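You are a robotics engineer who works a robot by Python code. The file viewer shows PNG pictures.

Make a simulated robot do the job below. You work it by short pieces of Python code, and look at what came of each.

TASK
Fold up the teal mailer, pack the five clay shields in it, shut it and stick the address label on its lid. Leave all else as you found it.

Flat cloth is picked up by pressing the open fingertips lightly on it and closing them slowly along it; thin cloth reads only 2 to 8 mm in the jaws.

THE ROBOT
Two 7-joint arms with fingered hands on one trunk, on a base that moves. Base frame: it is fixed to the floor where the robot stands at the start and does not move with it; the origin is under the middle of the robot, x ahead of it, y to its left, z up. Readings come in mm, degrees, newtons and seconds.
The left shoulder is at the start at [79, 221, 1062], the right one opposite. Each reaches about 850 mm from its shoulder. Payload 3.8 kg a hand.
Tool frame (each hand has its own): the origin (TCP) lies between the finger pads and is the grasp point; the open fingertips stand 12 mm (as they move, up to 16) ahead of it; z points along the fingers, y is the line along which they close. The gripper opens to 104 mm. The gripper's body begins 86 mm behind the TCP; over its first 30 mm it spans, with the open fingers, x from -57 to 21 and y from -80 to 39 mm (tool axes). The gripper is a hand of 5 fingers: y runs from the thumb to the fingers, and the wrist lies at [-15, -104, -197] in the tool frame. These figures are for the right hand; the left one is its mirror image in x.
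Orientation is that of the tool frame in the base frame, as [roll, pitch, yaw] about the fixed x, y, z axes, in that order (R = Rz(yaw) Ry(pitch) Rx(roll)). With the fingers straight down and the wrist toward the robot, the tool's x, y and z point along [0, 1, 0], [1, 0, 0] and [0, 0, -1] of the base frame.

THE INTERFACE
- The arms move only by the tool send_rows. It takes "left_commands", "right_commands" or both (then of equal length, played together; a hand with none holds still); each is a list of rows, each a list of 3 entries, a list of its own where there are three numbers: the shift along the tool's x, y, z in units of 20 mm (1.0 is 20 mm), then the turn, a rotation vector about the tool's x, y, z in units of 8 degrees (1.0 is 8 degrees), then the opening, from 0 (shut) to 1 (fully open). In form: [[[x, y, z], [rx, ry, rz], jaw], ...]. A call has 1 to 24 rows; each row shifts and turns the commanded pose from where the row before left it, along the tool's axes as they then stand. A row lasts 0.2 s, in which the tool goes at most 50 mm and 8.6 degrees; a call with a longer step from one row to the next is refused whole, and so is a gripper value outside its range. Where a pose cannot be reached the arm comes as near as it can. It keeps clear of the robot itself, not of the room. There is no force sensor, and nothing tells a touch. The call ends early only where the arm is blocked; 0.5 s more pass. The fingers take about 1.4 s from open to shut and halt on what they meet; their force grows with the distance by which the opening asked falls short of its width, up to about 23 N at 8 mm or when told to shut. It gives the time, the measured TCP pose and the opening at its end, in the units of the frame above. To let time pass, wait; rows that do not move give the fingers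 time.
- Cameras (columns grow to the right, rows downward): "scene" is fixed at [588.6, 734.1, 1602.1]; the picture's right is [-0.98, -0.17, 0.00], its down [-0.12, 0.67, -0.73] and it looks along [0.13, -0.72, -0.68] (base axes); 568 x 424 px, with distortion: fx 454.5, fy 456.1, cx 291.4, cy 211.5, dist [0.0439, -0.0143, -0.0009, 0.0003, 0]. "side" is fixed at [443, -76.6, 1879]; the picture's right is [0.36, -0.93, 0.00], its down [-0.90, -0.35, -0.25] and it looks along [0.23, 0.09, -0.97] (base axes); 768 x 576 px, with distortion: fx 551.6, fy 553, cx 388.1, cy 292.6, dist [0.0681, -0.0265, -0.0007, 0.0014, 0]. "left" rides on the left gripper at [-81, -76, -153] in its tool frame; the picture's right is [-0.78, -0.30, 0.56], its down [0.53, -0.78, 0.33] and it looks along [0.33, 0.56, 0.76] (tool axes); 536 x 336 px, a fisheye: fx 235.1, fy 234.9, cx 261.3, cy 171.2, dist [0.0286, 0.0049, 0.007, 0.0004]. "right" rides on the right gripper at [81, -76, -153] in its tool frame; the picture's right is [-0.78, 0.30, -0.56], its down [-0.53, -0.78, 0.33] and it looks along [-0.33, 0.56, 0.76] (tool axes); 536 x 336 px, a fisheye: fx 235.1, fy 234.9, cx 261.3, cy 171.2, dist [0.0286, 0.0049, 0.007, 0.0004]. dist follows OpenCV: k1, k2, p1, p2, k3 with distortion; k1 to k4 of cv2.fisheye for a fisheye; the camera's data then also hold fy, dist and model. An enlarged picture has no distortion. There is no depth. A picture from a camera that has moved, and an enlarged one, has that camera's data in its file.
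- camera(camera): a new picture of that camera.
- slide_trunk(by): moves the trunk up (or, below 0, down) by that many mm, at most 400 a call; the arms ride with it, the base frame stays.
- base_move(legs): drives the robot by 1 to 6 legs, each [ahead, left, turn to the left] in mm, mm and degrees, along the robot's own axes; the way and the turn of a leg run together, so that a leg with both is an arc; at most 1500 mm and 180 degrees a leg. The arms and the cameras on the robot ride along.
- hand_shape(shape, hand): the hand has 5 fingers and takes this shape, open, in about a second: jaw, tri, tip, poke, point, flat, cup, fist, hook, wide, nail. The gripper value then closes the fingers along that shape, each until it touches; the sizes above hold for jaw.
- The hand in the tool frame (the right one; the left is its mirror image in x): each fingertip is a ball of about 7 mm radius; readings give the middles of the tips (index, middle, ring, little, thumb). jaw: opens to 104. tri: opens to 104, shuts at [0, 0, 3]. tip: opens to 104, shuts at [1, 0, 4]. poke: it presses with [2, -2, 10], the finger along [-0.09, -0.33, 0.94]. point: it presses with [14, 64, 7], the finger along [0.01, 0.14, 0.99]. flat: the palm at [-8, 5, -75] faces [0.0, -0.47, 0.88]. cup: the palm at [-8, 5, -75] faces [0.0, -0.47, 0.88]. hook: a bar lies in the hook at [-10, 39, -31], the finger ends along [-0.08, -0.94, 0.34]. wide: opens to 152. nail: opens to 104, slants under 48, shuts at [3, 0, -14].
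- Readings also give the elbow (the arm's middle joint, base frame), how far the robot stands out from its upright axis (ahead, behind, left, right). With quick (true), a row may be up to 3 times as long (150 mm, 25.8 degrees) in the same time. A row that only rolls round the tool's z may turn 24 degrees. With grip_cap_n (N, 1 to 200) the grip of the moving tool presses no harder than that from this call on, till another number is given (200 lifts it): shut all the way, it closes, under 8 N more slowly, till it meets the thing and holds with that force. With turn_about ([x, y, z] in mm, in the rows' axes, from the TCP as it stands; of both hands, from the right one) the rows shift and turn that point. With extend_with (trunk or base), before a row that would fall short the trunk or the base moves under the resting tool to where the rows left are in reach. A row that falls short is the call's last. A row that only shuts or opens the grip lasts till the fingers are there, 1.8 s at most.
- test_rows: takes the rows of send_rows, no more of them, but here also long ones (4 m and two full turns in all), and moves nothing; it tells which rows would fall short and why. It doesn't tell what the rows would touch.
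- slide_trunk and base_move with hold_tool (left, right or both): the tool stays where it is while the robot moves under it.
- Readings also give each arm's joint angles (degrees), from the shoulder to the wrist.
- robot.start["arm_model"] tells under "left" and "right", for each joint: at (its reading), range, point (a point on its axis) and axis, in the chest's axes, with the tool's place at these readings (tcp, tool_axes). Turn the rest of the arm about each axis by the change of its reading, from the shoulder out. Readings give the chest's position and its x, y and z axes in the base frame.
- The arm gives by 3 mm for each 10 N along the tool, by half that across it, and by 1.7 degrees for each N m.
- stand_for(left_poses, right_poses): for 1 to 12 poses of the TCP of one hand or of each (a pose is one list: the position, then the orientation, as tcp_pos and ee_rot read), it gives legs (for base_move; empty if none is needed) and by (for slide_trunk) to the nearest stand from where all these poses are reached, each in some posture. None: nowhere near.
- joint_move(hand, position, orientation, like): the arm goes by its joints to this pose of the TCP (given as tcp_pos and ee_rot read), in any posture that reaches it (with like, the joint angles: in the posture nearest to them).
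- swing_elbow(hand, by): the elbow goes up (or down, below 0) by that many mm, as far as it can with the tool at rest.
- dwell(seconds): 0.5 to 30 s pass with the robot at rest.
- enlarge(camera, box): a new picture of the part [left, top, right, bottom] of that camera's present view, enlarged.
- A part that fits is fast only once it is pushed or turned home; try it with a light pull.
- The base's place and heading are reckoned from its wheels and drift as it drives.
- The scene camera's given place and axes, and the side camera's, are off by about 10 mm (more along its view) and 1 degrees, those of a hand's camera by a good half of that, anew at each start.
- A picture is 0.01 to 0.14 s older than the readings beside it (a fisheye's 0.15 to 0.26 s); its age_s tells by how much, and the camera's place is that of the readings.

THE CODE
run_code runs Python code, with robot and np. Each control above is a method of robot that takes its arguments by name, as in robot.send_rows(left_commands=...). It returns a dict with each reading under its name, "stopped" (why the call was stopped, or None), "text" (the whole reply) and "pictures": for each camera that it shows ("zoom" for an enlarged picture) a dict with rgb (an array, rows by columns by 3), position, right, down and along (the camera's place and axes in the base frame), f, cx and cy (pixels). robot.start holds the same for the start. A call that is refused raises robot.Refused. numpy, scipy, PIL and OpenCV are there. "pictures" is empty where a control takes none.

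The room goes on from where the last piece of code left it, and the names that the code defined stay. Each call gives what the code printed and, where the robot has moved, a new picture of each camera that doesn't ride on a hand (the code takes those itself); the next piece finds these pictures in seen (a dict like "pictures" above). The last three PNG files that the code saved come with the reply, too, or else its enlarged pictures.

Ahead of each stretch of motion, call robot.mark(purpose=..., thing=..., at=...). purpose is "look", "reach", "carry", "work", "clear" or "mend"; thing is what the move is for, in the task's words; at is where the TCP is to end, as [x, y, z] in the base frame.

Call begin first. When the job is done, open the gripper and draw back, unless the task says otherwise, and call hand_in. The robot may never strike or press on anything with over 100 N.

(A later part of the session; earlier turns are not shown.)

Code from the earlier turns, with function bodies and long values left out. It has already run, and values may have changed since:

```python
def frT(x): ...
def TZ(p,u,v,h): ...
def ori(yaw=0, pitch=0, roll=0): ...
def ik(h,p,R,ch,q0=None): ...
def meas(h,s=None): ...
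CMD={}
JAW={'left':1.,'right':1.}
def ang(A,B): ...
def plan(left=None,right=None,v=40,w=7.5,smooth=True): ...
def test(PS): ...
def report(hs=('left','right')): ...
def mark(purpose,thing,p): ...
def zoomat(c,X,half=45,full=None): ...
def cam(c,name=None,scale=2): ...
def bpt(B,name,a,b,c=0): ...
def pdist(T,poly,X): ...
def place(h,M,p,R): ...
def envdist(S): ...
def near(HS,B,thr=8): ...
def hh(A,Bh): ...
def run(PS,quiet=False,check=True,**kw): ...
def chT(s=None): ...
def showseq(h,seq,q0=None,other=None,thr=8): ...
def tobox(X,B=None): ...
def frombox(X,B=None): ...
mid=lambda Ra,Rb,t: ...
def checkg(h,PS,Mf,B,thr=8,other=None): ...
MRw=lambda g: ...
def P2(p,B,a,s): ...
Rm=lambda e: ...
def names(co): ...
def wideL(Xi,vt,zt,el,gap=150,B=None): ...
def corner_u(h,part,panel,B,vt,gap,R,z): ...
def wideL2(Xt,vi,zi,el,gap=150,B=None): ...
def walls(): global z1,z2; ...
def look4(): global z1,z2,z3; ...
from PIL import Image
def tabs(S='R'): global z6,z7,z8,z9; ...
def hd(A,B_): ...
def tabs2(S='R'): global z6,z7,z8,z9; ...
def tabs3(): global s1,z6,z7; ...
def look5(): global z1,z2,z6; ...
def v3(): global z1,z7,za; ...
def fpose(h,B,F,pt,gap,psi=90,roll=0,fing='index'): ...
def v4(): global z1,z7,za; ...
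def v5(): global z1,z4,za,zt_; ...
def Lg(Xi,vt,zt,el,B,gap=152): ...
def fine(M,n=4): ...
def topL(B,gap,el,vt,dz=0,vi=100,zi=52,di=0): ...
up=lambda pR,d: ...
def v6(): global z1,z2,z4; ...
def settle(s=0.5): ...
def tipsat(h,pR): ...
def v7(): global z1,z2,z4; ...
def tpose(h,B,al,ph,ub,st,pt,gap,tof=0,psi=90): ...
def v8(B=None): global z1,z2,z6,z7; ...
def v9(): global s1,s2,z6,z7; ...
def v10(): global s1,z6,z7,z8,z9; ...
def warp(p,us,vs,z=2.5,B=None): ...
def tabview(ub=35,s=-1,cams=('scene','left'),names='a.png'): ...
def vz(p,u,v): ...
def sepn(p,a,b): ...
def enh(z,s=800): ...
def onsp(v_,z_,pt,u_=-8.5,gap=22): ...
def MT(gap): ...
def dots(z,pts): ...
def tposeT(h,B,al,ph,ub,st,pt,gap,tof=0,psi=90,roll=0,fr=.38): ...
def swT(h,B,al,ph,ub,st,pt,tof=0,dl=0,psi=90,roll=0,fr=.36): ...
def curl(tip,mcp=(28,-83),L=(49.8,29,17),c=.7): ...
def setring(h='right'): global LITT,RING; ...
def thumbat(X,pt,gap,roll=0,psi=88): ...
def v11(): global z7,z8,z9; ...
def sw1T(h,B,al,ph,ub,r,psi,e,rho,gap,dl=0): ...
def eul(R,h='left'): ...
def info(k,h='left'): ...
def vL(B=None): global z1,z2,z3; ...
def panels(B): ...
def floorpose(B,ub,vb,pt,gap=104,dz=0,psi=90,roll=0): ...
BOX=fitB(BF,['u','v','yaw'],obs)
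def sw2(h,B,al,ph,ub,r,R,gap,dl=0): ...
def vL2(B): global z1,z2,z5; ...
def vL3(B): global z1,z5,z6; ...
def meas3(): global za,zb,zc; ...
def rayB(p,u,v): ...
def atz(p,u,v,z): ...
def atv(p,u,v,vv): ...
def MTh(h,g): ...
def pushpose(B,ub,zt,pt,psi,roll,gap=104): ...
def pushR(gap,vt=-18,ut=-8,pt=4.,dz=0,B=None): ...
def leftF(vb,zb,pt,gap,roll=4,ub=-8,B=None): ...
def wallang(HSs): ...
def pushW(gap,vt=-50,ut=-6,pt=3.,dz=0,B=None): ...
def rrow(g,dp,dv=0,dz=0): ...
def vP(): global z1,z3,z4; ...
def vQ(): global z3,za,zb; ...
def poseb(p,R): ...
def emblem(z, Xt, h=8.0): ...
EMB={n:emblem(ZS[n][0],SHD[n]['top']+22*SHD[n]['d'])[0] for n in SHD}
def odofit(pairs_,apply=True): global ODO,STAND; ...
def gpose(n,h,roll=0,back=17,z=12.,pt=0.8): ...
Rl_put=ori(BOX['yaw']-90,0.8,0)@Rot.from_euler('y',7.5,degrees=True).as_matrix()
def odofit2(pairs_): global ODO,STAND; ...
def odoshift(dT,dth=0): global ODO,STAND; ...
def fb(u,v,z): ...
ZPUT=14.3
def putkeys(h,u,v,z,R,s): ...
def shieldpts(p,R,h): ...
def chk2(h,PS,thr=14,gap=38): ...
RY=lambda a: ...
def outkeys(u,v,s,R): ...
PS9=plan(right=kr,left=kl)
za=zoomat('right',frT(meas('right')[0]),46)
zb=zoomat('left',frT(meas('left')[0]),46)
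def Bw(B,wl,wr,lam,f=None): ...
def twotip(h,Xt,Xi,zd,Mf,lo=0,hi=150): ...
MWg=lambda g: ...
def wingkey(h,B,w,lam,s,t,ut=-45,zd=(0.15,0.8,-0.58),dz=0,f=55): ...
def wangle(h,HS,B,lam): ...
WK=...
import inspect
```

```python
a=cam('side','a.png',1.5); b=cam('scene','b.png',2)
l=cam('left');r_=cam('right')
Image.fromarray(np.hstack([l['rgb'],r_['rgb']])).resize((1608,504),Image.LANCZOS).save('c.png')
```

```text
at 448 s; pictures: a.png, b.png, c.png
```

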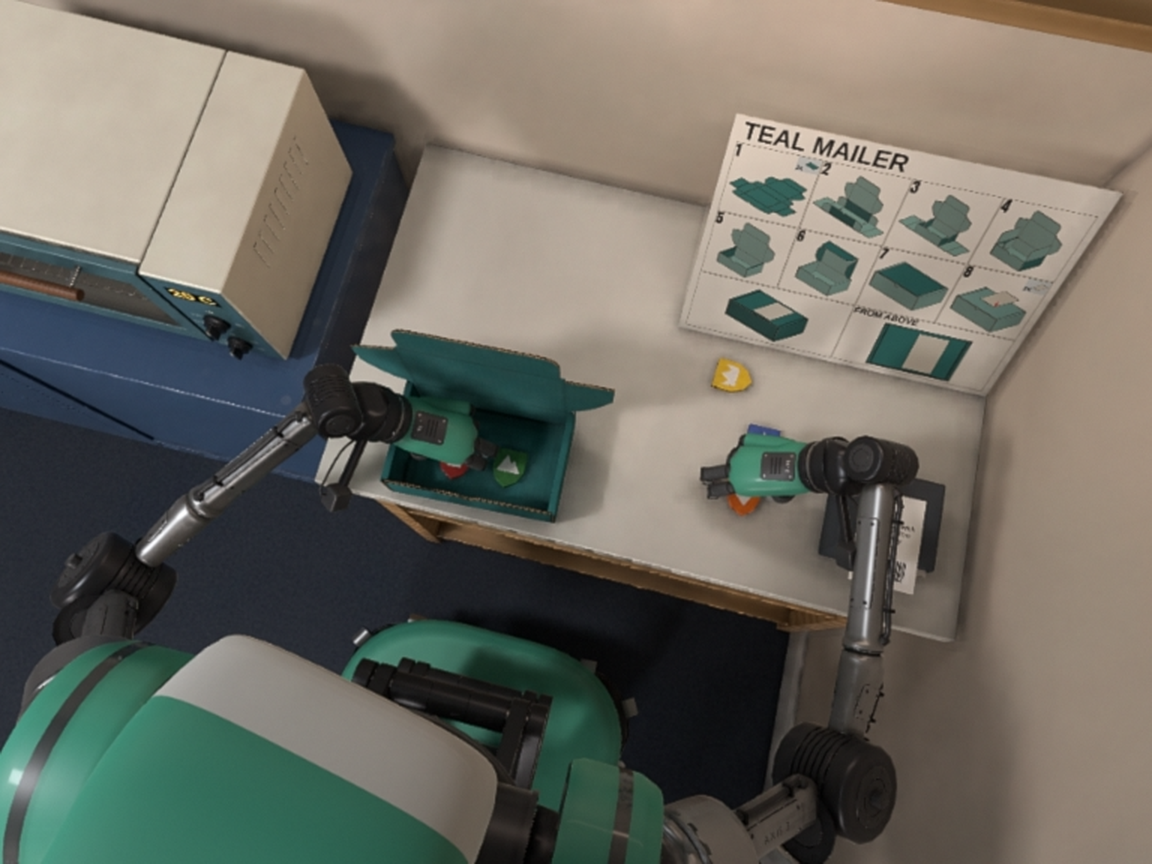

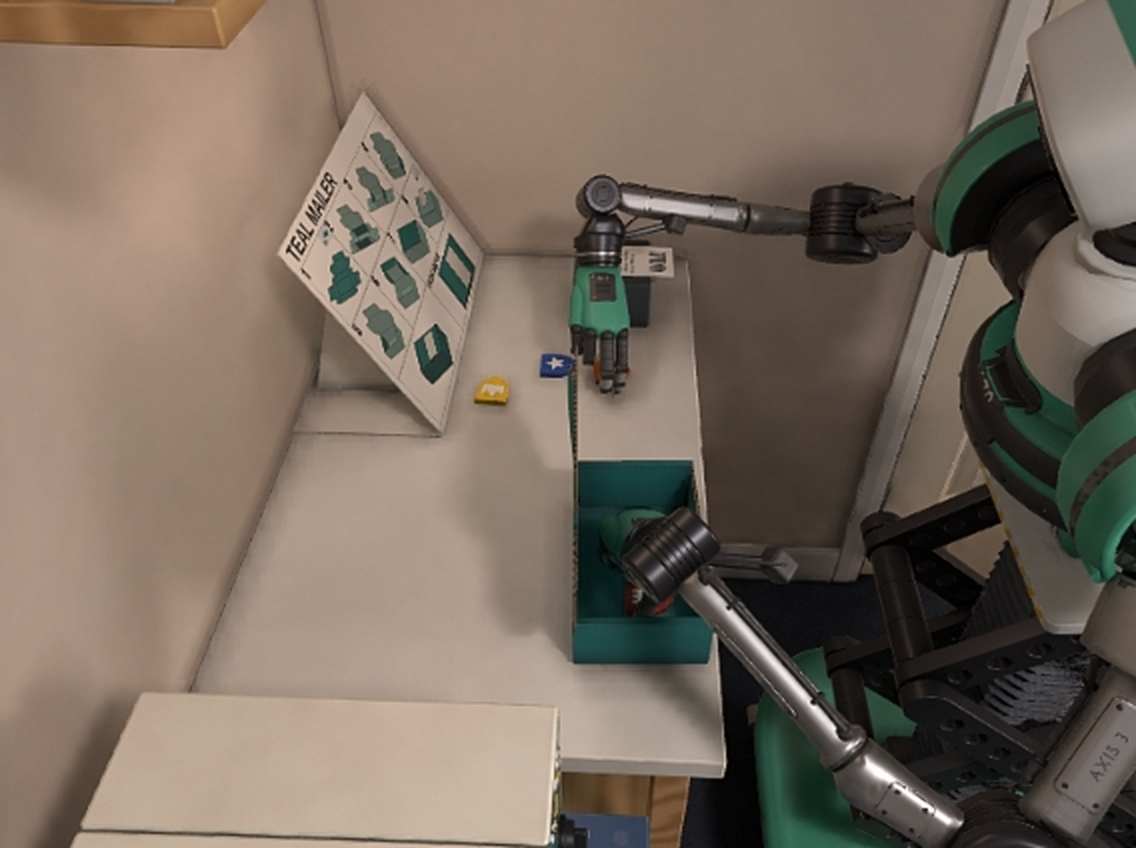

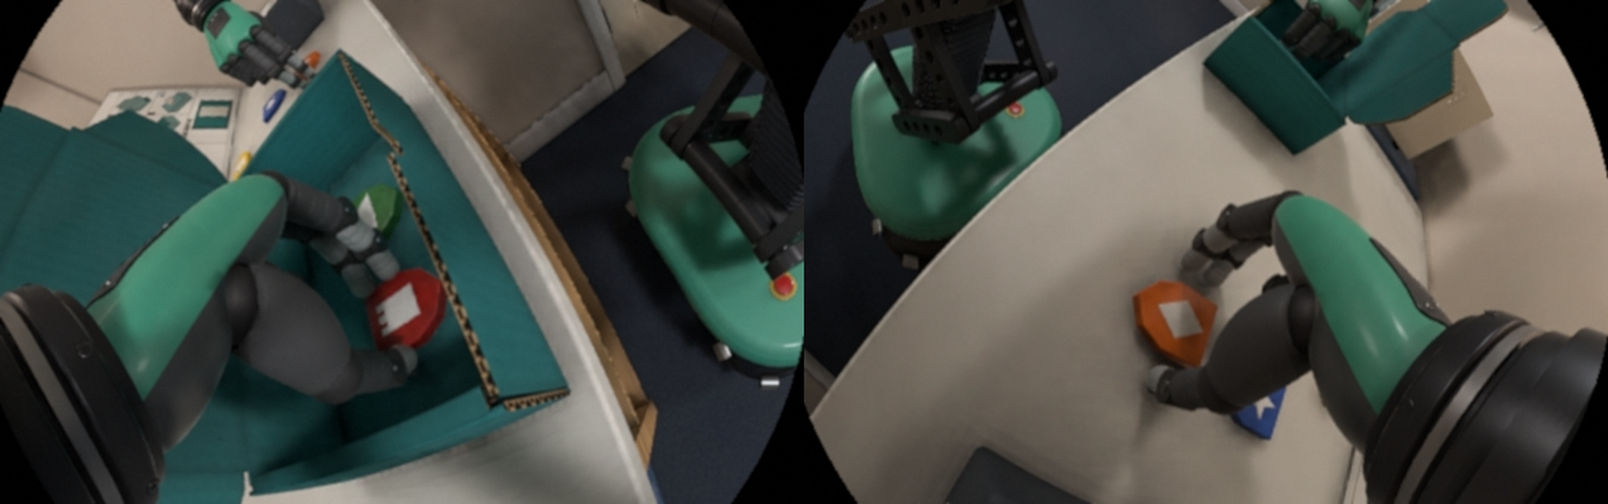

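```python
import linecache
cl=CMD['left'];cr=CMD['right']
mark('reach','orange clay shield (right closes; left lets go of the red one)',cr[0])
run({'left':[(cl[0]+[0,0,-0.8],cl[1],JAW['left']),(cl[0]+[0,0,-0.8],cl[1],53/104)],'right':[(cr[0],cr[1],JAW['right']),(cr[0],cr[1],25/104)]},grip_cap_n=10)
settle(0.5)
za=zoomat('right',frT(meas('right')[0]),46);zb=zoomat('left',frT(meas('left')[0]),46);Image.fromarray(np.hstack([np.array(enh(zb,600)),np.array(enh(za,600))])).save('a.png')
report()
```

```text
left tcp [-61.5  73.9  15.8] err [-0.6 -1.3  2.3] rot err [-0.3 -0.   0.1] gap 55.3 q [ 33.  34. -33. 114.  66. -78. -44.] elbow [-318.  382.  116.]
   tips [[-68.6, 39.0, 11.4], [-50.3, 41.4, 13.5], [-44.2, 83.8, 74.4], [-34.5, 83.6, 82.5], [-62.7, 108.8, 12.4]]
right tcp [ -20.6 -301.2   12.6] err [-2.4  1.   2.8] rot err [-0.2 -0.4 -0.3] gap 36.9 q [ 38.  47. -18.  83.  89. -97. -85.] elbow [-328. -422.  168.]
   tips [[-30.9, -280.2, 8.5], [-15.0, -278.4, 10.5], [1.9, -304.0, 76.3], [13.6, -304.8, 81.4], [-17.2, -331.2, 8.6]]
left tcp [-61.6  74.4  16.1] err [-0.6 -0.8  2.6] rot err [-0.2 -0.   0.1] gap 46.5 q [ 33.  34. -33. 114.  65. -78. -44.] elbow [-317.  382.  114.]
   tips [[-68.0, 42.9, 11.3], [-50.6, 44.1, 13.6], [-45.5, 82.0, 78.5], [-35.6, 85.3, 86.5], [-62.5, 103.8, 12.1]]
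right tcp [ -20.6 -301.2   12.6] err [-2.4  1.   2.8] rot err [-0.2 -0.4 -0.3] gap 36.9 q [ 38.  47. -18.  83.  89. -97. -85.] elbow [-328. -422.  168.]
   tips [[-30.9, -280.2, 8.5], [-15.0, -278.4, 10.5], [1.9, -304.5, 77.7], [13.9, -303.2, 83.4], [-17.2, -331.2, 8.6]]
at 450 s; pictures: scene, side, a.png
```

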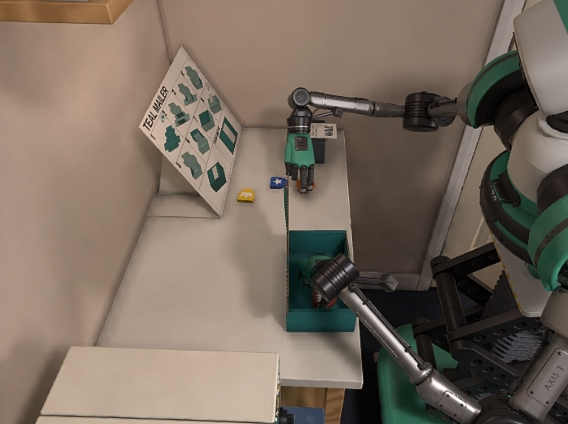

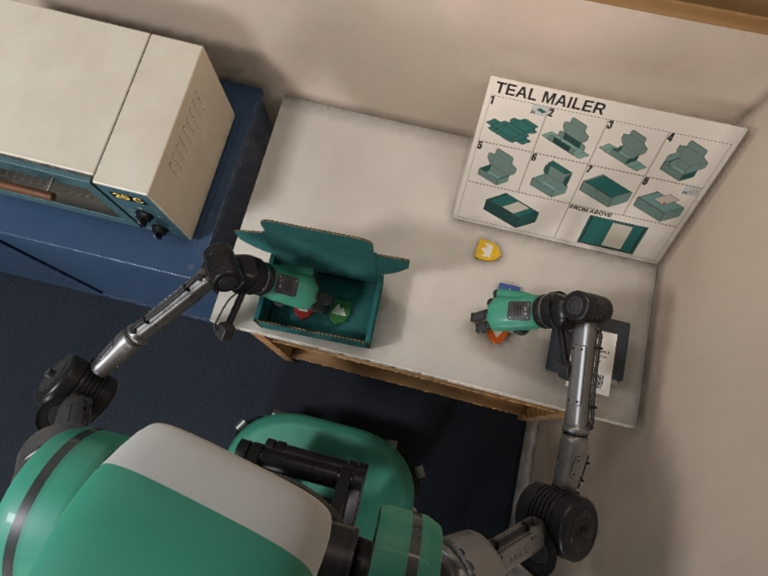

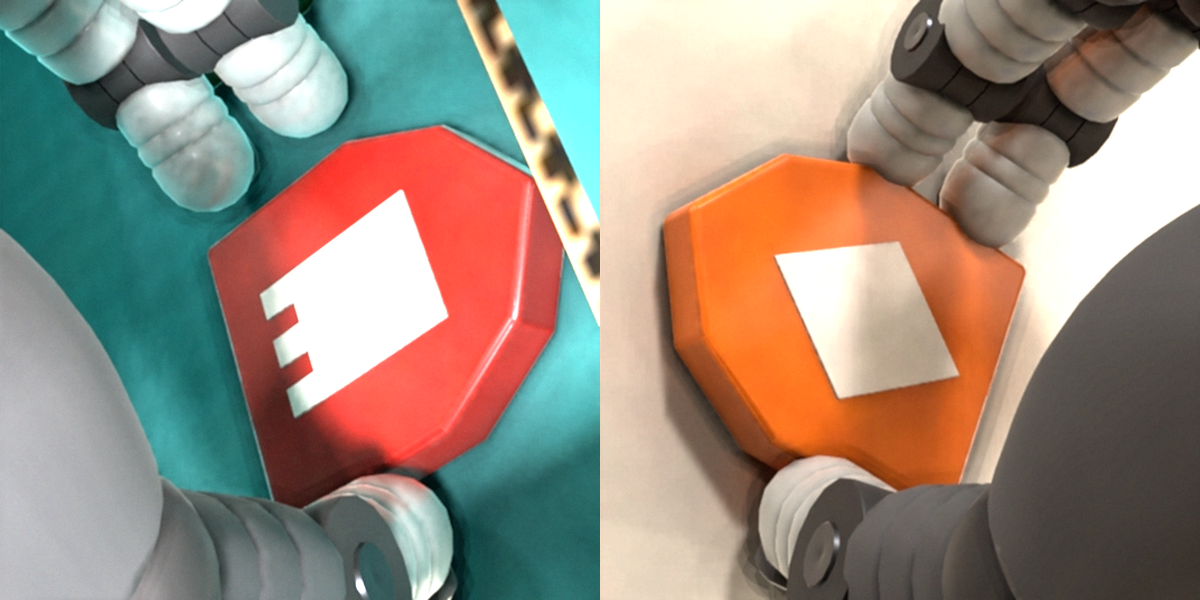

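```python
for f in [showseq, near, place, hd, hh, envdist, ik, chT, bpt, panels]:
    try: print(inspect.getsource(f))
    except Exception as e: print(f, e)
kL0=wingkey('left',BOX,-4,0,64,44);print(kL0[0],np.round(kL0[1],2),kL0[4])
print(ang(kL0[1],Rl_put))
```

```text
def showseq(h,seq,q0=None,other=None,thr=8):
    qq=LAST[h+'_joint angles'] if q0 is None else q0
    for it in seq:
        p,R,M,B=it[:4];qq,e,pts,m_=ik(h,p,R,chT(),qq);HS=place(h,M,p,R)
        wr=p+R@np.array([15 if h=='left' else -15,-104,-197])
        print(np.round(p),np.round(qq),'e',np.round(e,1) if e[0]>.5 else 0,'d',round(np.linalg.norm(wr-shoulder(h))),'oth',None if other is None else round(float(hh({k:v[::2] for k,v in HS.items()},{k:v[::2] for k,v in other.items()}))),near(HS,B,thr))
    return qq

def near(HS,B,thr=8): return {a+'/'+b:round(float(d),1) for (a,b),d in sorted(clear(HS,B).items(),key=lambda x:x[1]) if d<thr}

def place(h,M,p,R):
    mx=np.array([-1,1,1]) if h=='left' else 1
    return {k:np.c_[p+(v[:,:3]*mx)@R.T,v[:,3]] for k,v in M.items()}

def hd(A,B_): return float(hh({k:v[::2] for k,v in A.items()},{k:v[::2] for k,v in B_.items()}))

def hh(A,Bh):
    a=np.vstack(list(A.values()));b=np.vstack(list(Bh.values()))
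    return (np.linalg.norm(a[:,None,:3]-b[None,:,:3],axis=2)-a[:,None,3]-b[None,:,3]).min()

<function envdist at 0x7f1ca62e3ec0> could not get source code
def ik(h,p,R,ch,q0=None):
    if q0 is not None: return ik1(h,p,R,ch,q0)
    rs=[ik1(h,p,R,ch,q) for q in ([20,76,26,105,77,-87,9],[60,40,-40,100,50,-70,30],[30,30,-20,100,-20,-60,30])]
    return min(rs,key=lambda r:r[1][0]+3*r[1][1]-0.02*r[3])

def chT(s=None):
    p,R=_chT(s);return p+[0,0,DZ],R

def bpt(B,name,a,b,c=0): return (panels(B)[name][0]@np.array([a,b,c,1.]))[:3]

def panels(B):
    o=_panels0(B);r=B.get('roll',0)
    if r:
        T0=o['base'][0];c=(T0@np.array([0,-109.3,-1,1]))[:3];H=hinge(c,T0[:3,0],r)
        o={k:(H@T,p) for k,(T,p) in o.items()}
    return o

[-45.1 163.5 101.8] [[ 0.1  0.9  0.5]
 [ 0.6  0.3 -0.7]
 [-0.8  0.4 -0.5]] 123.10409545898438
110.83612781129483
at 450 s; pictures: none, as the robot has not moved
```

```python
cl=CMD['left'];cr=CMD['right']
Rr_o=ori(BOX['yaw']+90,0.8,0)@RY(-2)
pLw=kL0[0]+np.array([-5,62,22]);RLw=kL0[1]
kl=[(fb(-2,36,42),None,55/104,16),(fb(-4,42,84),None,56/104,30),(fb(-6,90,112),mid(cl[1],RLw,.08),60/104,34),(fb(-2,150,122),mid(cl[1],RLw,.35),70/104,30),(pLw,RLw,80/104,30)]
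lift=[(cr[0]+[0,0,4],None,None,4),(cr[0]+[0,0,10],None,None,6),(cr[0]+[-2,4,40],None,None,14),(np.array([-35,-240,100.]),mid(cr[1],Rr_o,.6),None,30)]
kr=lift+[(fb(-4,-120,103),Rr_o,None,38),(fb(-3,-10,101),Rr_o,None,36),(fb(-3,31,78),Rr_o,None,26),(fb(-3,33,ZPUT+8-1+14),Rr_o,None,22),(fb(-3,33,ZPUT+8-1+6),Rr_o,None,8)]
PSa=plan(left=kl,right=kr)
chk2('right',PSa);checkg('left',PSa,lambda j:MTh('left',j*104),BOX,thr=14)
print([round(hd(place('right',MTh('right',38),*a[:2]),place('left',MTh('left',b[2]*104),*b[:2]))) for a,b in zip(PSa['right'],PSa['left'])])
print(np.round([p[0] for p in PSa['right']]).tolist());print(np.round([p[0] for p in PSa['left']]).tolist());test(PSa)
```

```text
right 20 rows {'thumb/shields': (-10.6, 0), 'index/shields': (-6.7, 0), 'middle/shields': (-4.5, 0), 'index/table': (0.9, 0), 'middle/table': (1.3, 0), 'thumb/table': (1.4, 0), 'middle/inL': (4.7, 18), 'middle/spL': (5.4, 18), 'middle/outL': (10.7, 18), 'middle/ebL': (10.9, 19), 'wrist/tuck': (11.2, 17), 'little/lid': (13.2, 14), 'palm/lid': (13.3, 14), 'palm/tuck': (13.8, 13), 'middle/efL': (14.0, 19)}
  shield (np.float64(17.316237582965076), 11)
left 20 rows {'index/base': (6.5, 0), 'thumb/base': (7.7, 0), 'index/table': (8.5, 0), 'middle/base': (8.5, 0), 'middle/wingL': (9.6, 12), 'thumb/table': (9.7, 0), 'middle/table': (10.5, 0), 'little/wingL': (13.7, 7)}
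[250, 250, 254, 263, 294, 297, 291, 279, 256, 226, 195, 168, 140, 115, 97, 86, 86, 83, 83, 82]
[[-18.0, -302.0, 12.0], [-18.0, -302.0, 17.0], [-18.0, -302.0, 26.0], [-19.0, -300.0, 40.0], [-21.0, -295.0, 57.0], [-27.0, -275.0, 81.0], [-34.0, -247.0, 99.0], [-39.0, -218.0, 101.0], [-45.0, -181.0, 102.0], [-50.0, -141.0, 103.0], [-54.0, -101.0, 103.0], [-57.0, -64.0, 103.0], [-58.0, -26.0, 103.0], [-59.0, 10.0, 102.0], [-60.0, 40.0, 99.0], [-61.0, 65.0, 86.0], [-62.0, 71.0, 67.0], [-62.0, 72.0, 42.0], [-62.0, 72.0, 30.0], [-62.0, 72.0, 27.0]]
[[-61.0, 75.0, 20.0], [-61.0, 75.0, 37.0], [-62.0, 77.0, 64.0], [-64.0, 85.0, 90.0], [-67.0, 118.0, 109.0], [-67.0, 141.0, 115.0], [-67.0, 159.0, 118.0], [-67.0, 174.0, 120.0], [-66.0, 185.0, 122.0], [-66.0, 192.0, 122.0], [-65.0, 198.0, 123.0], [-64.0, 204.0, 123.0], [-63.0, 209.0, 123.0], [-62.0, 213.0, 123.0], [-60.0, 217.0, 123.0], [-58.0, 220.0, 124.0], [-56.0, 223.0, 124.0], [-54.0, 225.0, 124.0], [-51.0, 225.0, 124.0], [-50.0, 225.0, 124.0]]
left 20 rows: every row is in reach
left fingertips at the last pose, as now bent (base frame): [[652.0, 309.0, 941.0], [652.0, 319.0, 926.0], [584.0, 356.0, 931.0], [581.0, 366.0, 925.0], [601.0, 288.0, 912.0]]
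right 20 rows: every row is in reach
right fingertips at the last pose, as now bent (base frame): [[620.0, 171.0, 823.0], [636.0, 173.0, 824.0], [655.0, 148.0, 892.0], [667.0, 149.0, 898.0], [637.0, 121.0, 823.0]]
at 450 s; pictures: scene, side
```

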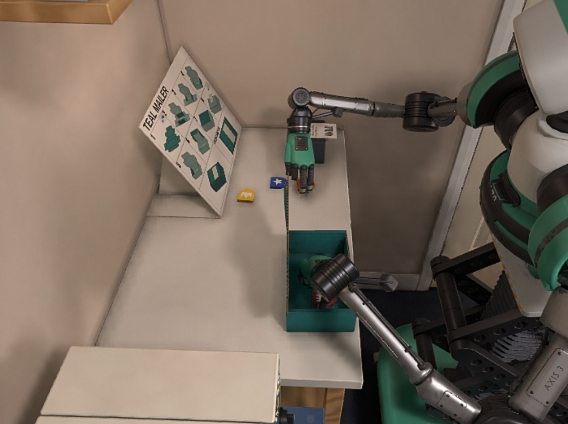

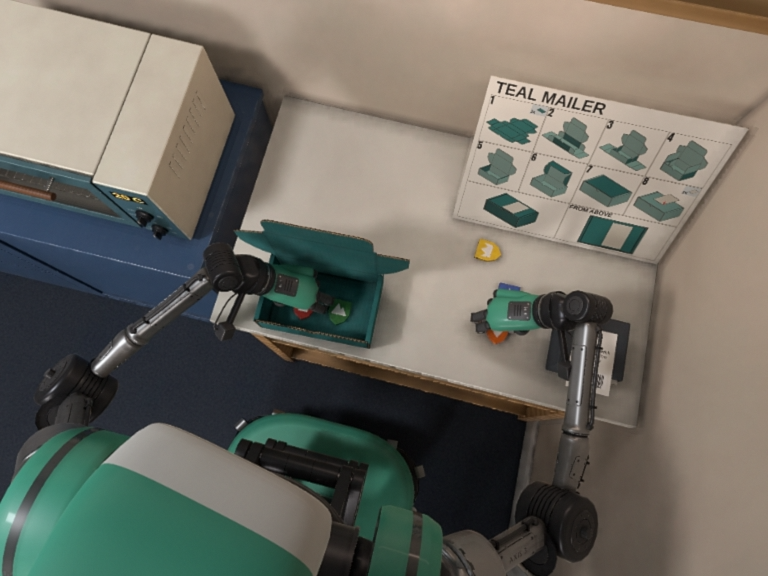

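```python
VO=29
kr=lift+[(fb(-4,-120,103),Rr_o,None,38),(fb(-3,-14,101),Rr_o,None,36),(fb(-3,VO-3,78),Rr_o,None,26),(fb(-3,VO,ZPUT+8-1+14),Rr_o,None,22),(fb(-3,VO,ZPUT+8-1+3),Rr_o,None,8),(fb(-3,VO,ZPUT+8-1),Rr_o,None,3)]
PSa=plan(left=kl,right=kr)
chk2('right',PSa);print(near(place('right',MTh('right',52),*PSa['right'][-1][:2]),BOX,12))
mark('carry','orange clay shield',PSa['right'][-1][0])
run(PSa);settle(0.5)
za=zoomat('right',frT(meas('right')[0]),50);zb=zoomat('left',frT(meas('right')[0]),60);Image.fromarray(np.hstack([np.array(enh(za,600)),np.array(enh(zb,600))])).save('a.png')
```

```text
right 21 rows {'thumb/shields': (-10.5, 0), 'index/shields': (-6.7, 0), 'middle/shields': (-4.5, 0), 'index/table': (0.9, 0), 'middle/table': (1.4, 0), 'thumb/table': (1.5, 0), 'index/base': (8.2, 20), 'middle/inL': (8.7, 17), 'middle/spL': (8.7, 17), 'middle/base': (8.7, 20), 'thumb/base': (8.8, 20), 'wrist/tuck': (11.2, 17), 'middle/ebL': (12.8, 20), 'little/lid': (13.2, 14), 'palm/lid': (13.3, 14), 'palm/tuck': (13.7, 13)}
  shield (np.float64(17.546879536499066), 11)
{'middle/inL': 5.5, 'index/base': 8.4, 'middle/base': 8.8, 'thumb/base': 8.8, 'middle/spL': 9.0, 'middle/ebL': 10.3, 'index/table': 10.4, 'middle/table': 10.8, 'thumb/table': 10.8, 'wrist/tuck': 11.3, 'middle/outL': 11.5}
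left tcp [-48.1 226.5 124.5] err [2.  1.  0.7] rot err [-0.   0.1  0.1] gap 79.3 q [-16.  11.  21. 136.  64. -44.  14.] elbow [-543.  300.   65.]
   tips [[-7.1, 233.6, 146.7], [-3.9, 243.2, 132.8], [-78.6, 280.1, 129.2], [-81.0, 290.7, 122.0], [-88.6, 208.4, 106.5]]
right tcp [-61.6  70.5  25. ] err [-0.   2.4  3.7] rot err [ 0.2 -0.1 -0.2] gap 36.7 q [ 47.  16. -48.  99.  63. -80. -38.] elbow [-254. -271.  117.]
   tips [[-70.3, 92.3, 21.1], [-54.9, 93.0, 21.8], [-39.1, 65.1, 90.0], [-27.0, 65.4, 95.6], [-60.5, 40.3, 20.8]]
at 455 s; pictures: scene, side, a.png
```

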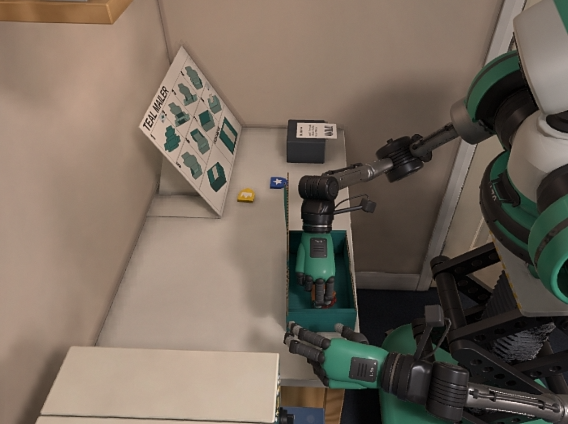

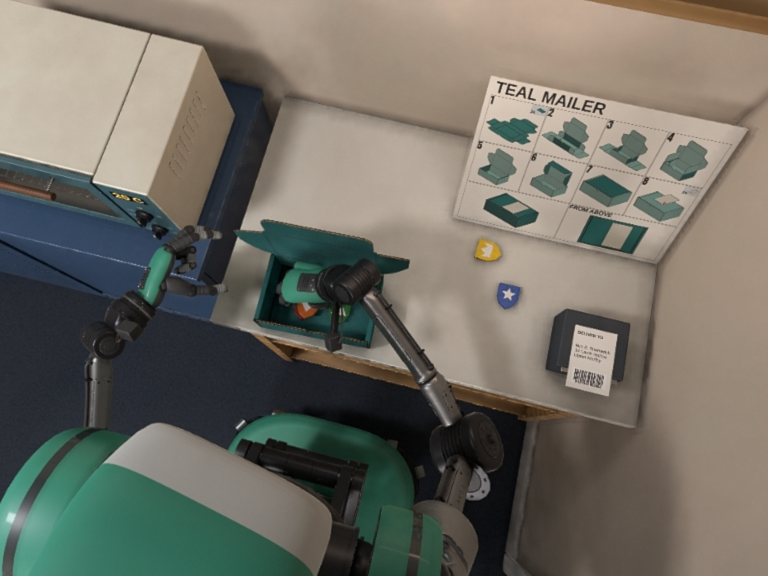

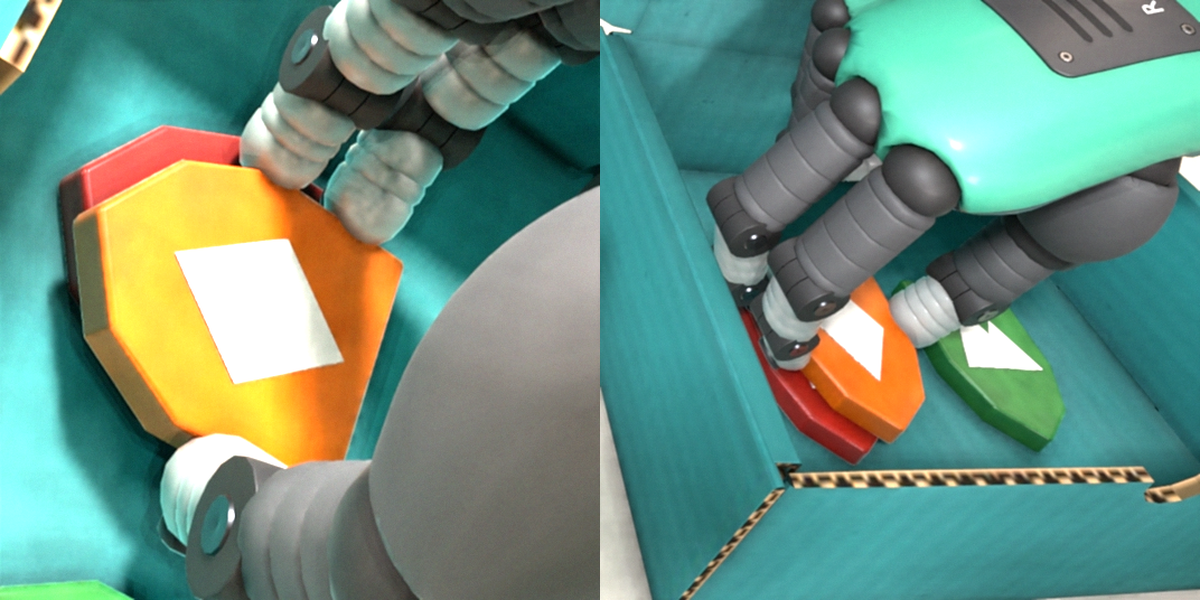

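```python
cr=CMD['right']
mark('clear','orange clay shield',cr[0]+[0,0,50])
run({'right':[(cr[0]+[0,0,-1.6],cr[1],JAW['right']),(cr[0]+[0,0,-1.6],cr[1],51/104)]},quiet=True)
gB=gpose('blue','right',-2,back=17,z=9.8);print(gB)
gBp=gB[0]+np.array([0,1.0,0])
kr=[(fb(-3,VO-1,46),None,52/104,18),(fb(-4,VO-10,84),None,54/104,34),(fb(-5,-40,104),None,56/104,42),(fb(-6,-150,102),mid(cr[1],gB[1],.3),58/104,46),(np.array([-10,-240,88.]),mid(cr[1],gB[1],.7),58/104,46),(gBp+[-8,12,42],gB[1],58/104,44),(gBp+[0,0,10],gB[1],58/104,22),(gBp,gB[1],58/104,6)]
PSb=plan(right=kr)
checkg('right',PSb,lambda j:MTh('right',j*104),BOX,thr=16)
print(np.round([p[0] for p in PSb['right']]).tolist());test(PSb)
```

```text
(array([  55.8, -314.8,    9.8]), array([[-1.,  0.,  0.],
       [ 0.,  1.,  0.],
       [-0.,  0., -1.]]))
right 16 rows {'thumb/shields': (-12.7, 15), 'middle/shields': (-7.1, 14), 'index/shields': (-7.0, 14), 'index/table': (-1.0, 15), 'middle/table': (-0.7, 15), 'thumb/table': (-0.7, 15), 'middle/inL': (5.8, 0), 'middle/spL': (6.5, 0), 'wrist/tuck': (11.3, 0), 'middle/outL': (11.8, 0), 'middle/ebL': (13.1, 0), 'little/lid': (13.5, 0), 'palm/lid': (13.6, 0), 'index/base': (14.9, 0), 'middle/base': (15.2, 0), 'index/inL': (15.3, 0), 'thumb/base': (15.3, 0), 'palm/tuck': (15.5, 3), 'middle/efL': (15.8, 0), 'little/tuck': (15.9, 4)}
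[[-62.0, 68.0, 28.0], [-62.0, 67.0, 49.0], [-62.0, 59.0, 83.0], [-61.0, 25.0, 100.0], [-60.0, -20.0, 104.0], [-59.0, -66.0, 103.0], [-56.0, -112.0, 102.0], [-47.0, -157.0, 99.0], [-30.0, -201.0, 95.0], [-10.0, -239.0, 88.0], [19.0, -274.0, 74.0], [46.0, -300.0, 54.0], [54.0, -310.0, 33.0], [56.0, -314.0, 18.0], [56.0, -314.0, 11.0], [56.0, -314.0, 10.0]]
right 16 rows: every row is in reach
right fingertips at the last pose, as now bent (base frame): [[785.0, -184.0, 806.0], [801.0, -184.0, 807.0], [820.0, -223.0, 869.0], [831.0, -224.0, 875.0], [801.0, -252.0, 807.0]]
at 457 s; pictures: scene, side
```

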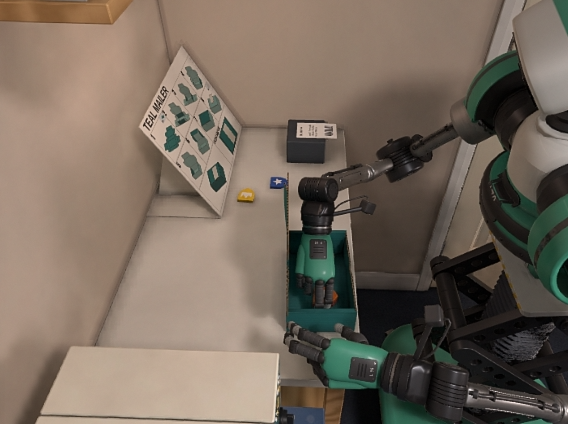

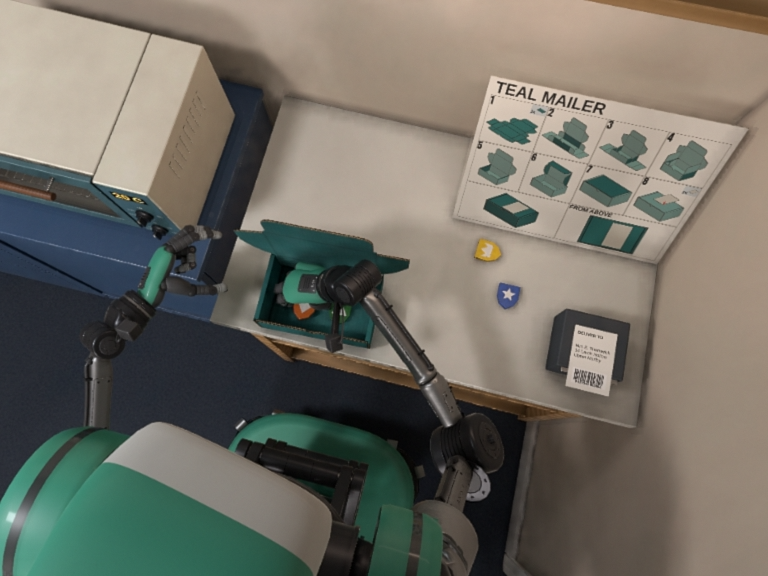

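```python
mark('reach','blue clay shield',gBp)
run(PSb);settle(0.5)
za=zoomat('right',frT(meas('right')[0]),50);zb=zoomat('left',frT(fb(-10,0,10)),60);Image.fromarray(np.hstack([np.array(enh(za,600)),np.array(enh(zb,600))])).save('a.png')
e,ar=emblem(za,EMB['blue']);print(e-EMB['blue'],ar)
```

```text
right tcp [  56.1 -314.9   12.4] err [ 0.3 -1.1  2.6] rot err [-0.3 -0.1  0.1] gap 56.4 q [ 54.  40. -25.  61.  83. -95. -88.] elbow [-266. -388.  189.]
   tips [[47.9, -278.8, 8.7], [64.1, -278.8, 9.4], [79.4, -322.7, 68.9], [89.5, -323.1, 75.4], [56.0, -352.2, 9.4]]
[-27.   -4.7] 5.1875
at 461 s; pictures: scene, side, a.png
```

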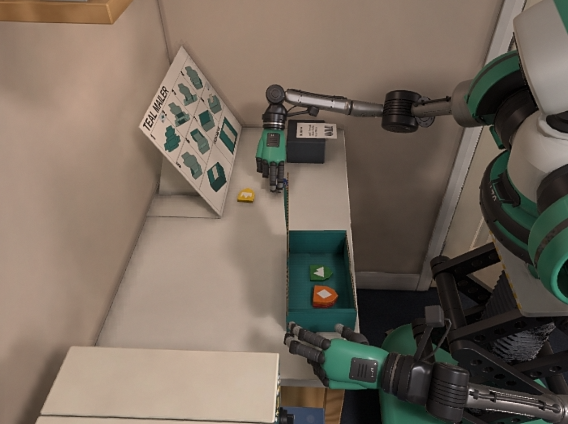

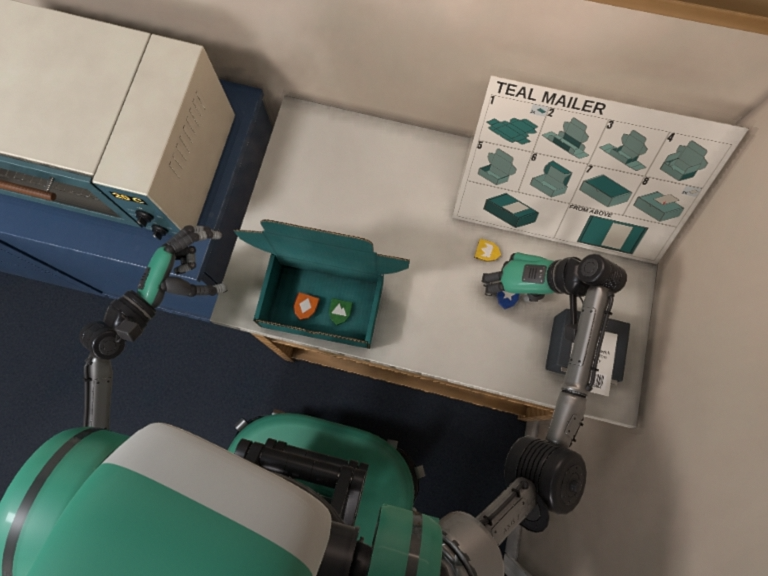

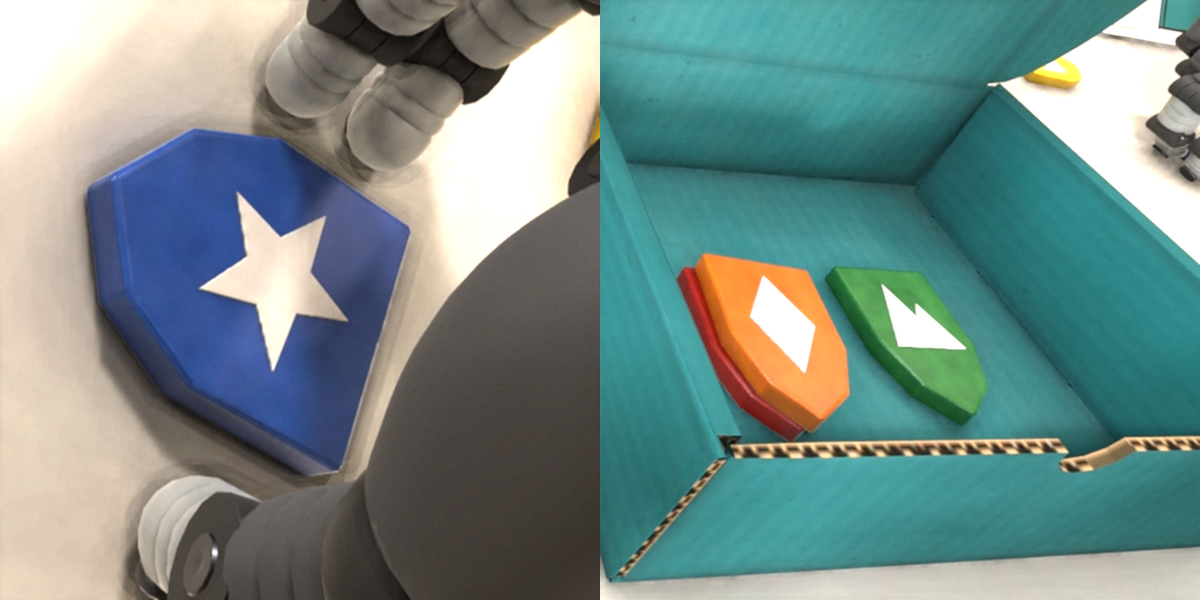

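```python
zb=zoomat('left',frT(fb(-10,0,10)),60)
# green flat edge corners (600 px picture)
for nm,(u_,v_),z_ in [('g L',(834-600,268),10.3),('g R',(921-600,273),10.3),('o L',(703-600,254),18.3),('o R',(808-600,271),18.3)]:
    print(nm,np.round(tobox(TZ(zb,u_*536/600,v_*536/600,z_)),1))
cr=CMD['right']
run({'right':[(cr[0]+[0,0,-1.8],cr[1],JAW['right']),(cr[0]+[0,0,-1.8],cr[1],25/104)]},grip_cap_n=10)
settle(0.5)
za=zoomat('right',frT(meas('right')[0]),50);Image.fromarray(np.array(enh(za,600))).save('a.png')
```

```text
g L [[ 15.  -14.1  10.3]]
g R [[ 14.5 -56.   10.3]]
o L [[12.8 49.7 18.3]]
o R [[ 8.1  7.4 18.3]]
right tcp [  54.1 -316.    12.6] err [-1.7 -2.3  4.6] rot err [-0.7 -0.2 -0.1] gap 37.8 q [ 54.  40. -25.  61.  83. -95. -88.] elbow [-266. -391.  189.]
   tips [[45.7, -292.8, 8.1], [61.7, -294.6, 9.0], [77.3, -323.6, 69.2], [87.4, -323.9, 75.7], [55.1, -348.3, 9.8]]
at 463 s; pictures: scene, side, a.png
```

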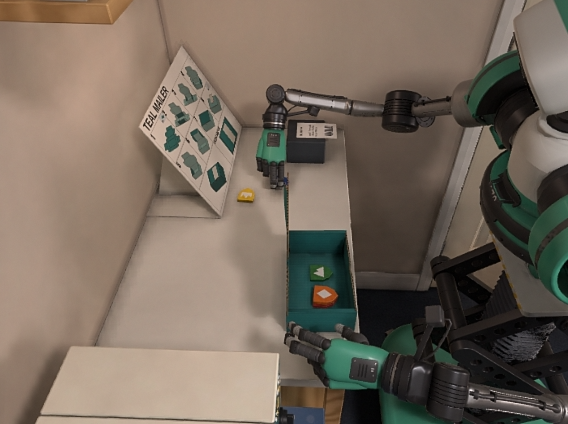

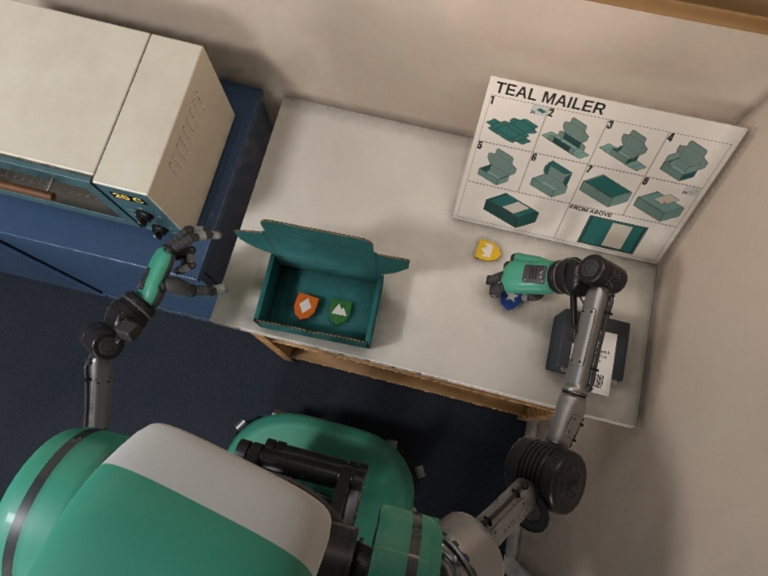

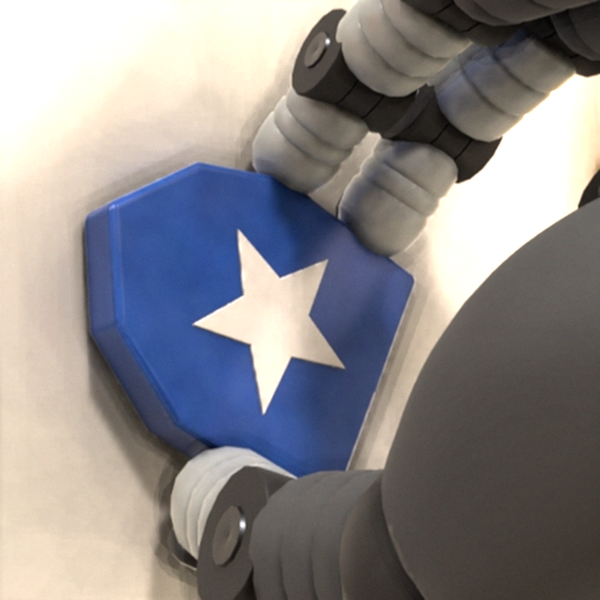

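```python
cr=CMD['right']
lift=[(cr[0]+[0,0,5],None,None,4),(cr[0]+[0,0,12],None,None,6),(cr[0]+[-4,4,40],None,None,14),(np.array([5,-255,92.]),mid(cr[1],Rr_o,.6),None,30)]
VB=-32;ZB=ZPUT+8-2.6
kr=lift+[(fb(-2,-170,103),Rr_o,None,38),(fb(-2,VB-40,101),Rr_o,None,34),(fb(-2,VB-3,78),Rr_o,None,26),(fb(-2,VB,ZB+14),Rr_o,None,22),(fb(-2,VB,ZB+3),Rr_o,None,8),(fb(-2,VB,ZB),Rr_o,None,3)]
PSc=plan(right=kr);chk2('right',PSc)
mark('carry','blue clay shield',PSc['right'][-1][0])
run(PSc);settle(0.5)
za=zoomat('right',frT(meas('right')[0]),50);zb=zoomat('left',frT(fb(-10,-20,10)),50);Image.fromarray(np.hstack([np.array(enh(za,600)),np.array(enh(zb,600))])).save('a.png')
```

```text
right 21 rows {'index/shields': (-13.0, 0), 'middle/shields': (-12.5, 0), 'thumb/shields': (-12.4, 0), 'index/table': (-1.0, 0), 'middle/table': (-0.5, 0), 'thumb/table': (-0.4, 0), 'index/base': (6.6, 20), 'middle/base': (7.1, 20), 'thumb/base': (7.2, 20), 'little/lid': (12.2, 13), 'palm/lid': (12.3, 13), 'little/wingR': (12.7, 12), 'palm/tuck': (12.7, 13), 'palm/wingR': (12.8, 12), 'little/tuck': (13.4, 13)}
  shield (np.float64(16.366603033897846), 13)
right tcp [-57.8   6.8  21.9] err [ 0.  -0.4  2.2] rot err [ 0.1 -0.1 -0.3] gap 37.2 q [ 44.  24. -42. 103.  68. -82. -43.] elbow [-274. -317.  120.]
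   tips [[-66.5, 28.6, 18.3], [-49.2, 28.0, 19.8], [-34.7, 2.2, 88.7], [-23.2, 0.8, 94.2], [-55.2, -24.0, 18.3]]
at 468 s; pictures: scene, side, a.png
```

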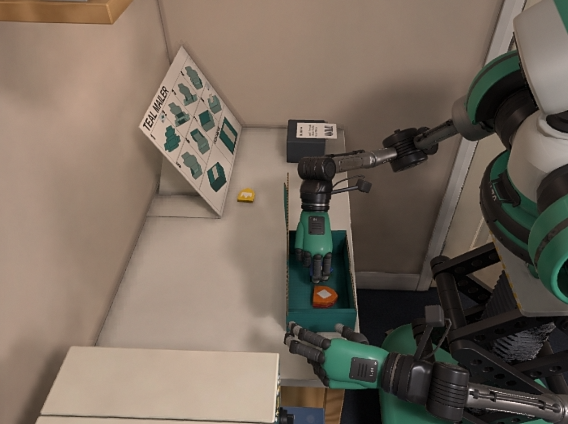

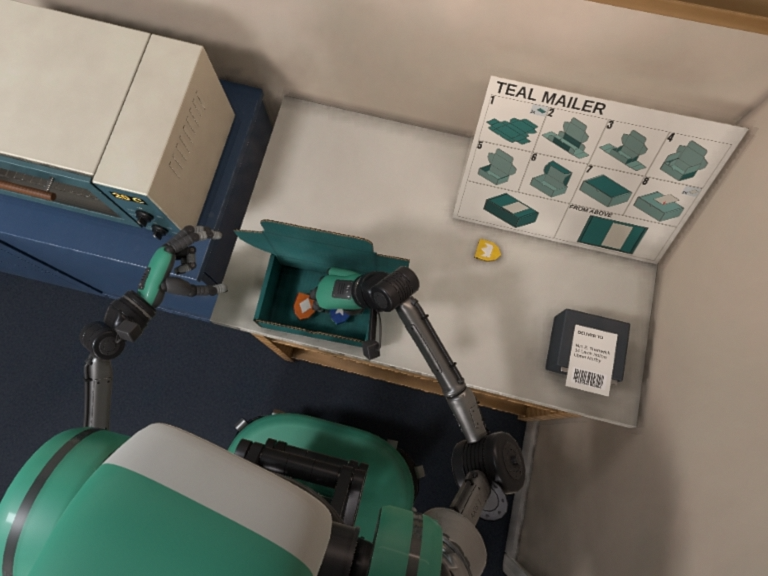

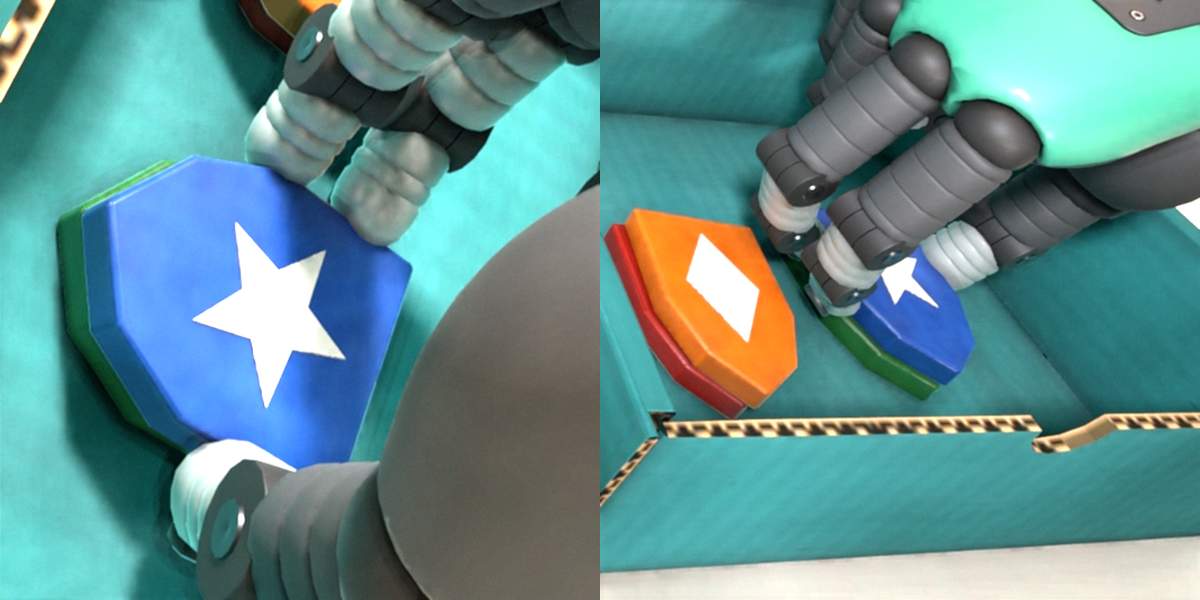

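```python
cr=CMD['right']
mark('clear','blue clay shield',cr[0]+[0,0,50])
run({'right':[(cr[0]+[0,-0.5,0],cr[1],51/104)]},quiet=True)
gY=gpose('yellow','right',-2,back=12,z=9.0);print(gY)
gYp=gY[0]+np.array([0,0.5,0])
kr=[(fb(-2,VB-1,46),None,52/104,18),(fb(-4,VB-8,84),None,54/104,34),(fb(-6,VB-55,104),mid(cr[1],gY[1],.04),56/104,40),(fb(-8,-180,104),mid(cr[1],gY[1],.25),58/104,40),(np.array([10,-230,92.]),mid(cr[1],gY[1],.6),58/104,40),(gYp+[-26,2,50],mid(cr[1],gY[1],.95),58/104,40),(gYp+[-3,0,18],gY[1],58/104,26),(gYp+[0,0,6],gY[1],58/104,12),(gYp,gY[1],58/104,5)]
PSd=plan(right=kr)
checkg('right',PSd,lambda j:MTh('right',j*104),BOX,thr=25)
print(np.round([p[0] for p in PSd['right']]).tolist());test(PSd)
print(near(place('right',MTh('right',58),gYp,gY[1]),BOX,40))
```

```text
(array([ 133.1, -246.8,    9. ]), array([[ 0.1,  1. ,  0. ],
       [ 1. , -0.1, -0. ],
       [-0. ,  0. , -1. ]]))
right 21 rows {'index/table': (-1.8, 20), 'middle/table': (-1.5, 20), 'thumb/table': (-1.5, 20), 'middle/yellow': (1.0, 18), 'index/yellow': (2.4, 18), 'thumb/yellow': (6.2, 19), 'middle/card': (8.3, 20), 'index/card': (10.1, 20), 'middle/shields': (11.6, 20), 'little/lid': (12.5, 1), 'palm/lid': (12.6, 1), 'index/base': (14.6, 0), 'middle/base': (15.0, 0), 'thumb/base': (15.1, 0), 'palm/tuck': (15.3, 3), 'little/back': (15.8, 0), 'palm/wingR': (15.8, 4), 'little/wingR': (15.9, 4), 'little/tuck': (16.0, 3), 'thumb/spR': (19.0, 0), 'thumb/inR': (19.0, 0), 'thumb/outR': (20.4, 3), 'wrist/wingR': (22.4, 0), 'ring/yellow': (22.4, 20), 'ring/shields': (22.4, 20), 'cam/wingR': (22.5, 19), 'wrist/lid': (22.7, 0), 'index/spR': (22.7, 5), 'index/outR': (22.7, 5), 'thumb/efR': (23.1, 0), 'index/inR': (23.1, 5), 'middle/outR': (23.2, 5), 'middle/spR': (23.2, 5), 'thumb/ebR': (24.0, 0), 'wrist/tuck':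 (24.0, 1), 'index/apron': (24.2, 20), 'middle/inR': (24.5, 5), 'middle/apron': (24.5, 20), 'thumb/apron': (24.5, 20)}
[[-58.0, 7.0, 28.0], [-58.0, 6.0, 48.0], [-59.0, -0.0, 82.0], [-59.0, -32.0, 101.0], [-59.0, -69.0, 104.0], [-58.0, -104.0, 104.0], [-57.0, -135.0, 104.0], [-53.0, -160.0, 104.0], [-41.0, -185.0, 102.0], [-25.0, -206.0, 99.0], [-6.0, -222.0, 95.0], [12.0, -231.0, 92.0], [31.0, -235.0, 87.0], [53.0, -239.0, 82.0], [76.0, -241.0, 74.0], [97.0, -243.0, 65.0], [115.0, -245.0, 52.0], [129.0, -246.0, 29.0], [133.0, -246.0, 17.0], [133.0, -246.0, 10.0], [133.0, -246.0, 9.0]]
right 21 rows: every row is in reach
right fingertips at the last pose, as now bent (base frame): [[897.0, -131.0, 805.0], [899.0, -149.0, 807.0], [858.0, -165.0, 867.0], [859.0, -177.0, 873.0], [831.0, -143.0, 806.0]]
{'index/table': -1.8, 'middle/table': -1.5, 'thumb/table': -1.5, 'middle/yellow': 1.1, 'index/yellow': 2.4, 'thumb/yellow': 6.2, 'middle/card': 8.3, 'index/card': 10.1, 'middle/shields': 11.6, 'ring/yellow': 22.4, 'ring/shields': 22.4, 'cam/wingR': 22.5, 'index/apron': 24.2, 'middle/apron': 24.5, 'thumb/apron': 24.5, 'thumb/shields': 27.0, 'index/shields': 29.7, 'ring/table': 34.4, 'little/shields': 35.6, 'little/yellow': 35.8}
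at 469 s; pictures: scene, side
```

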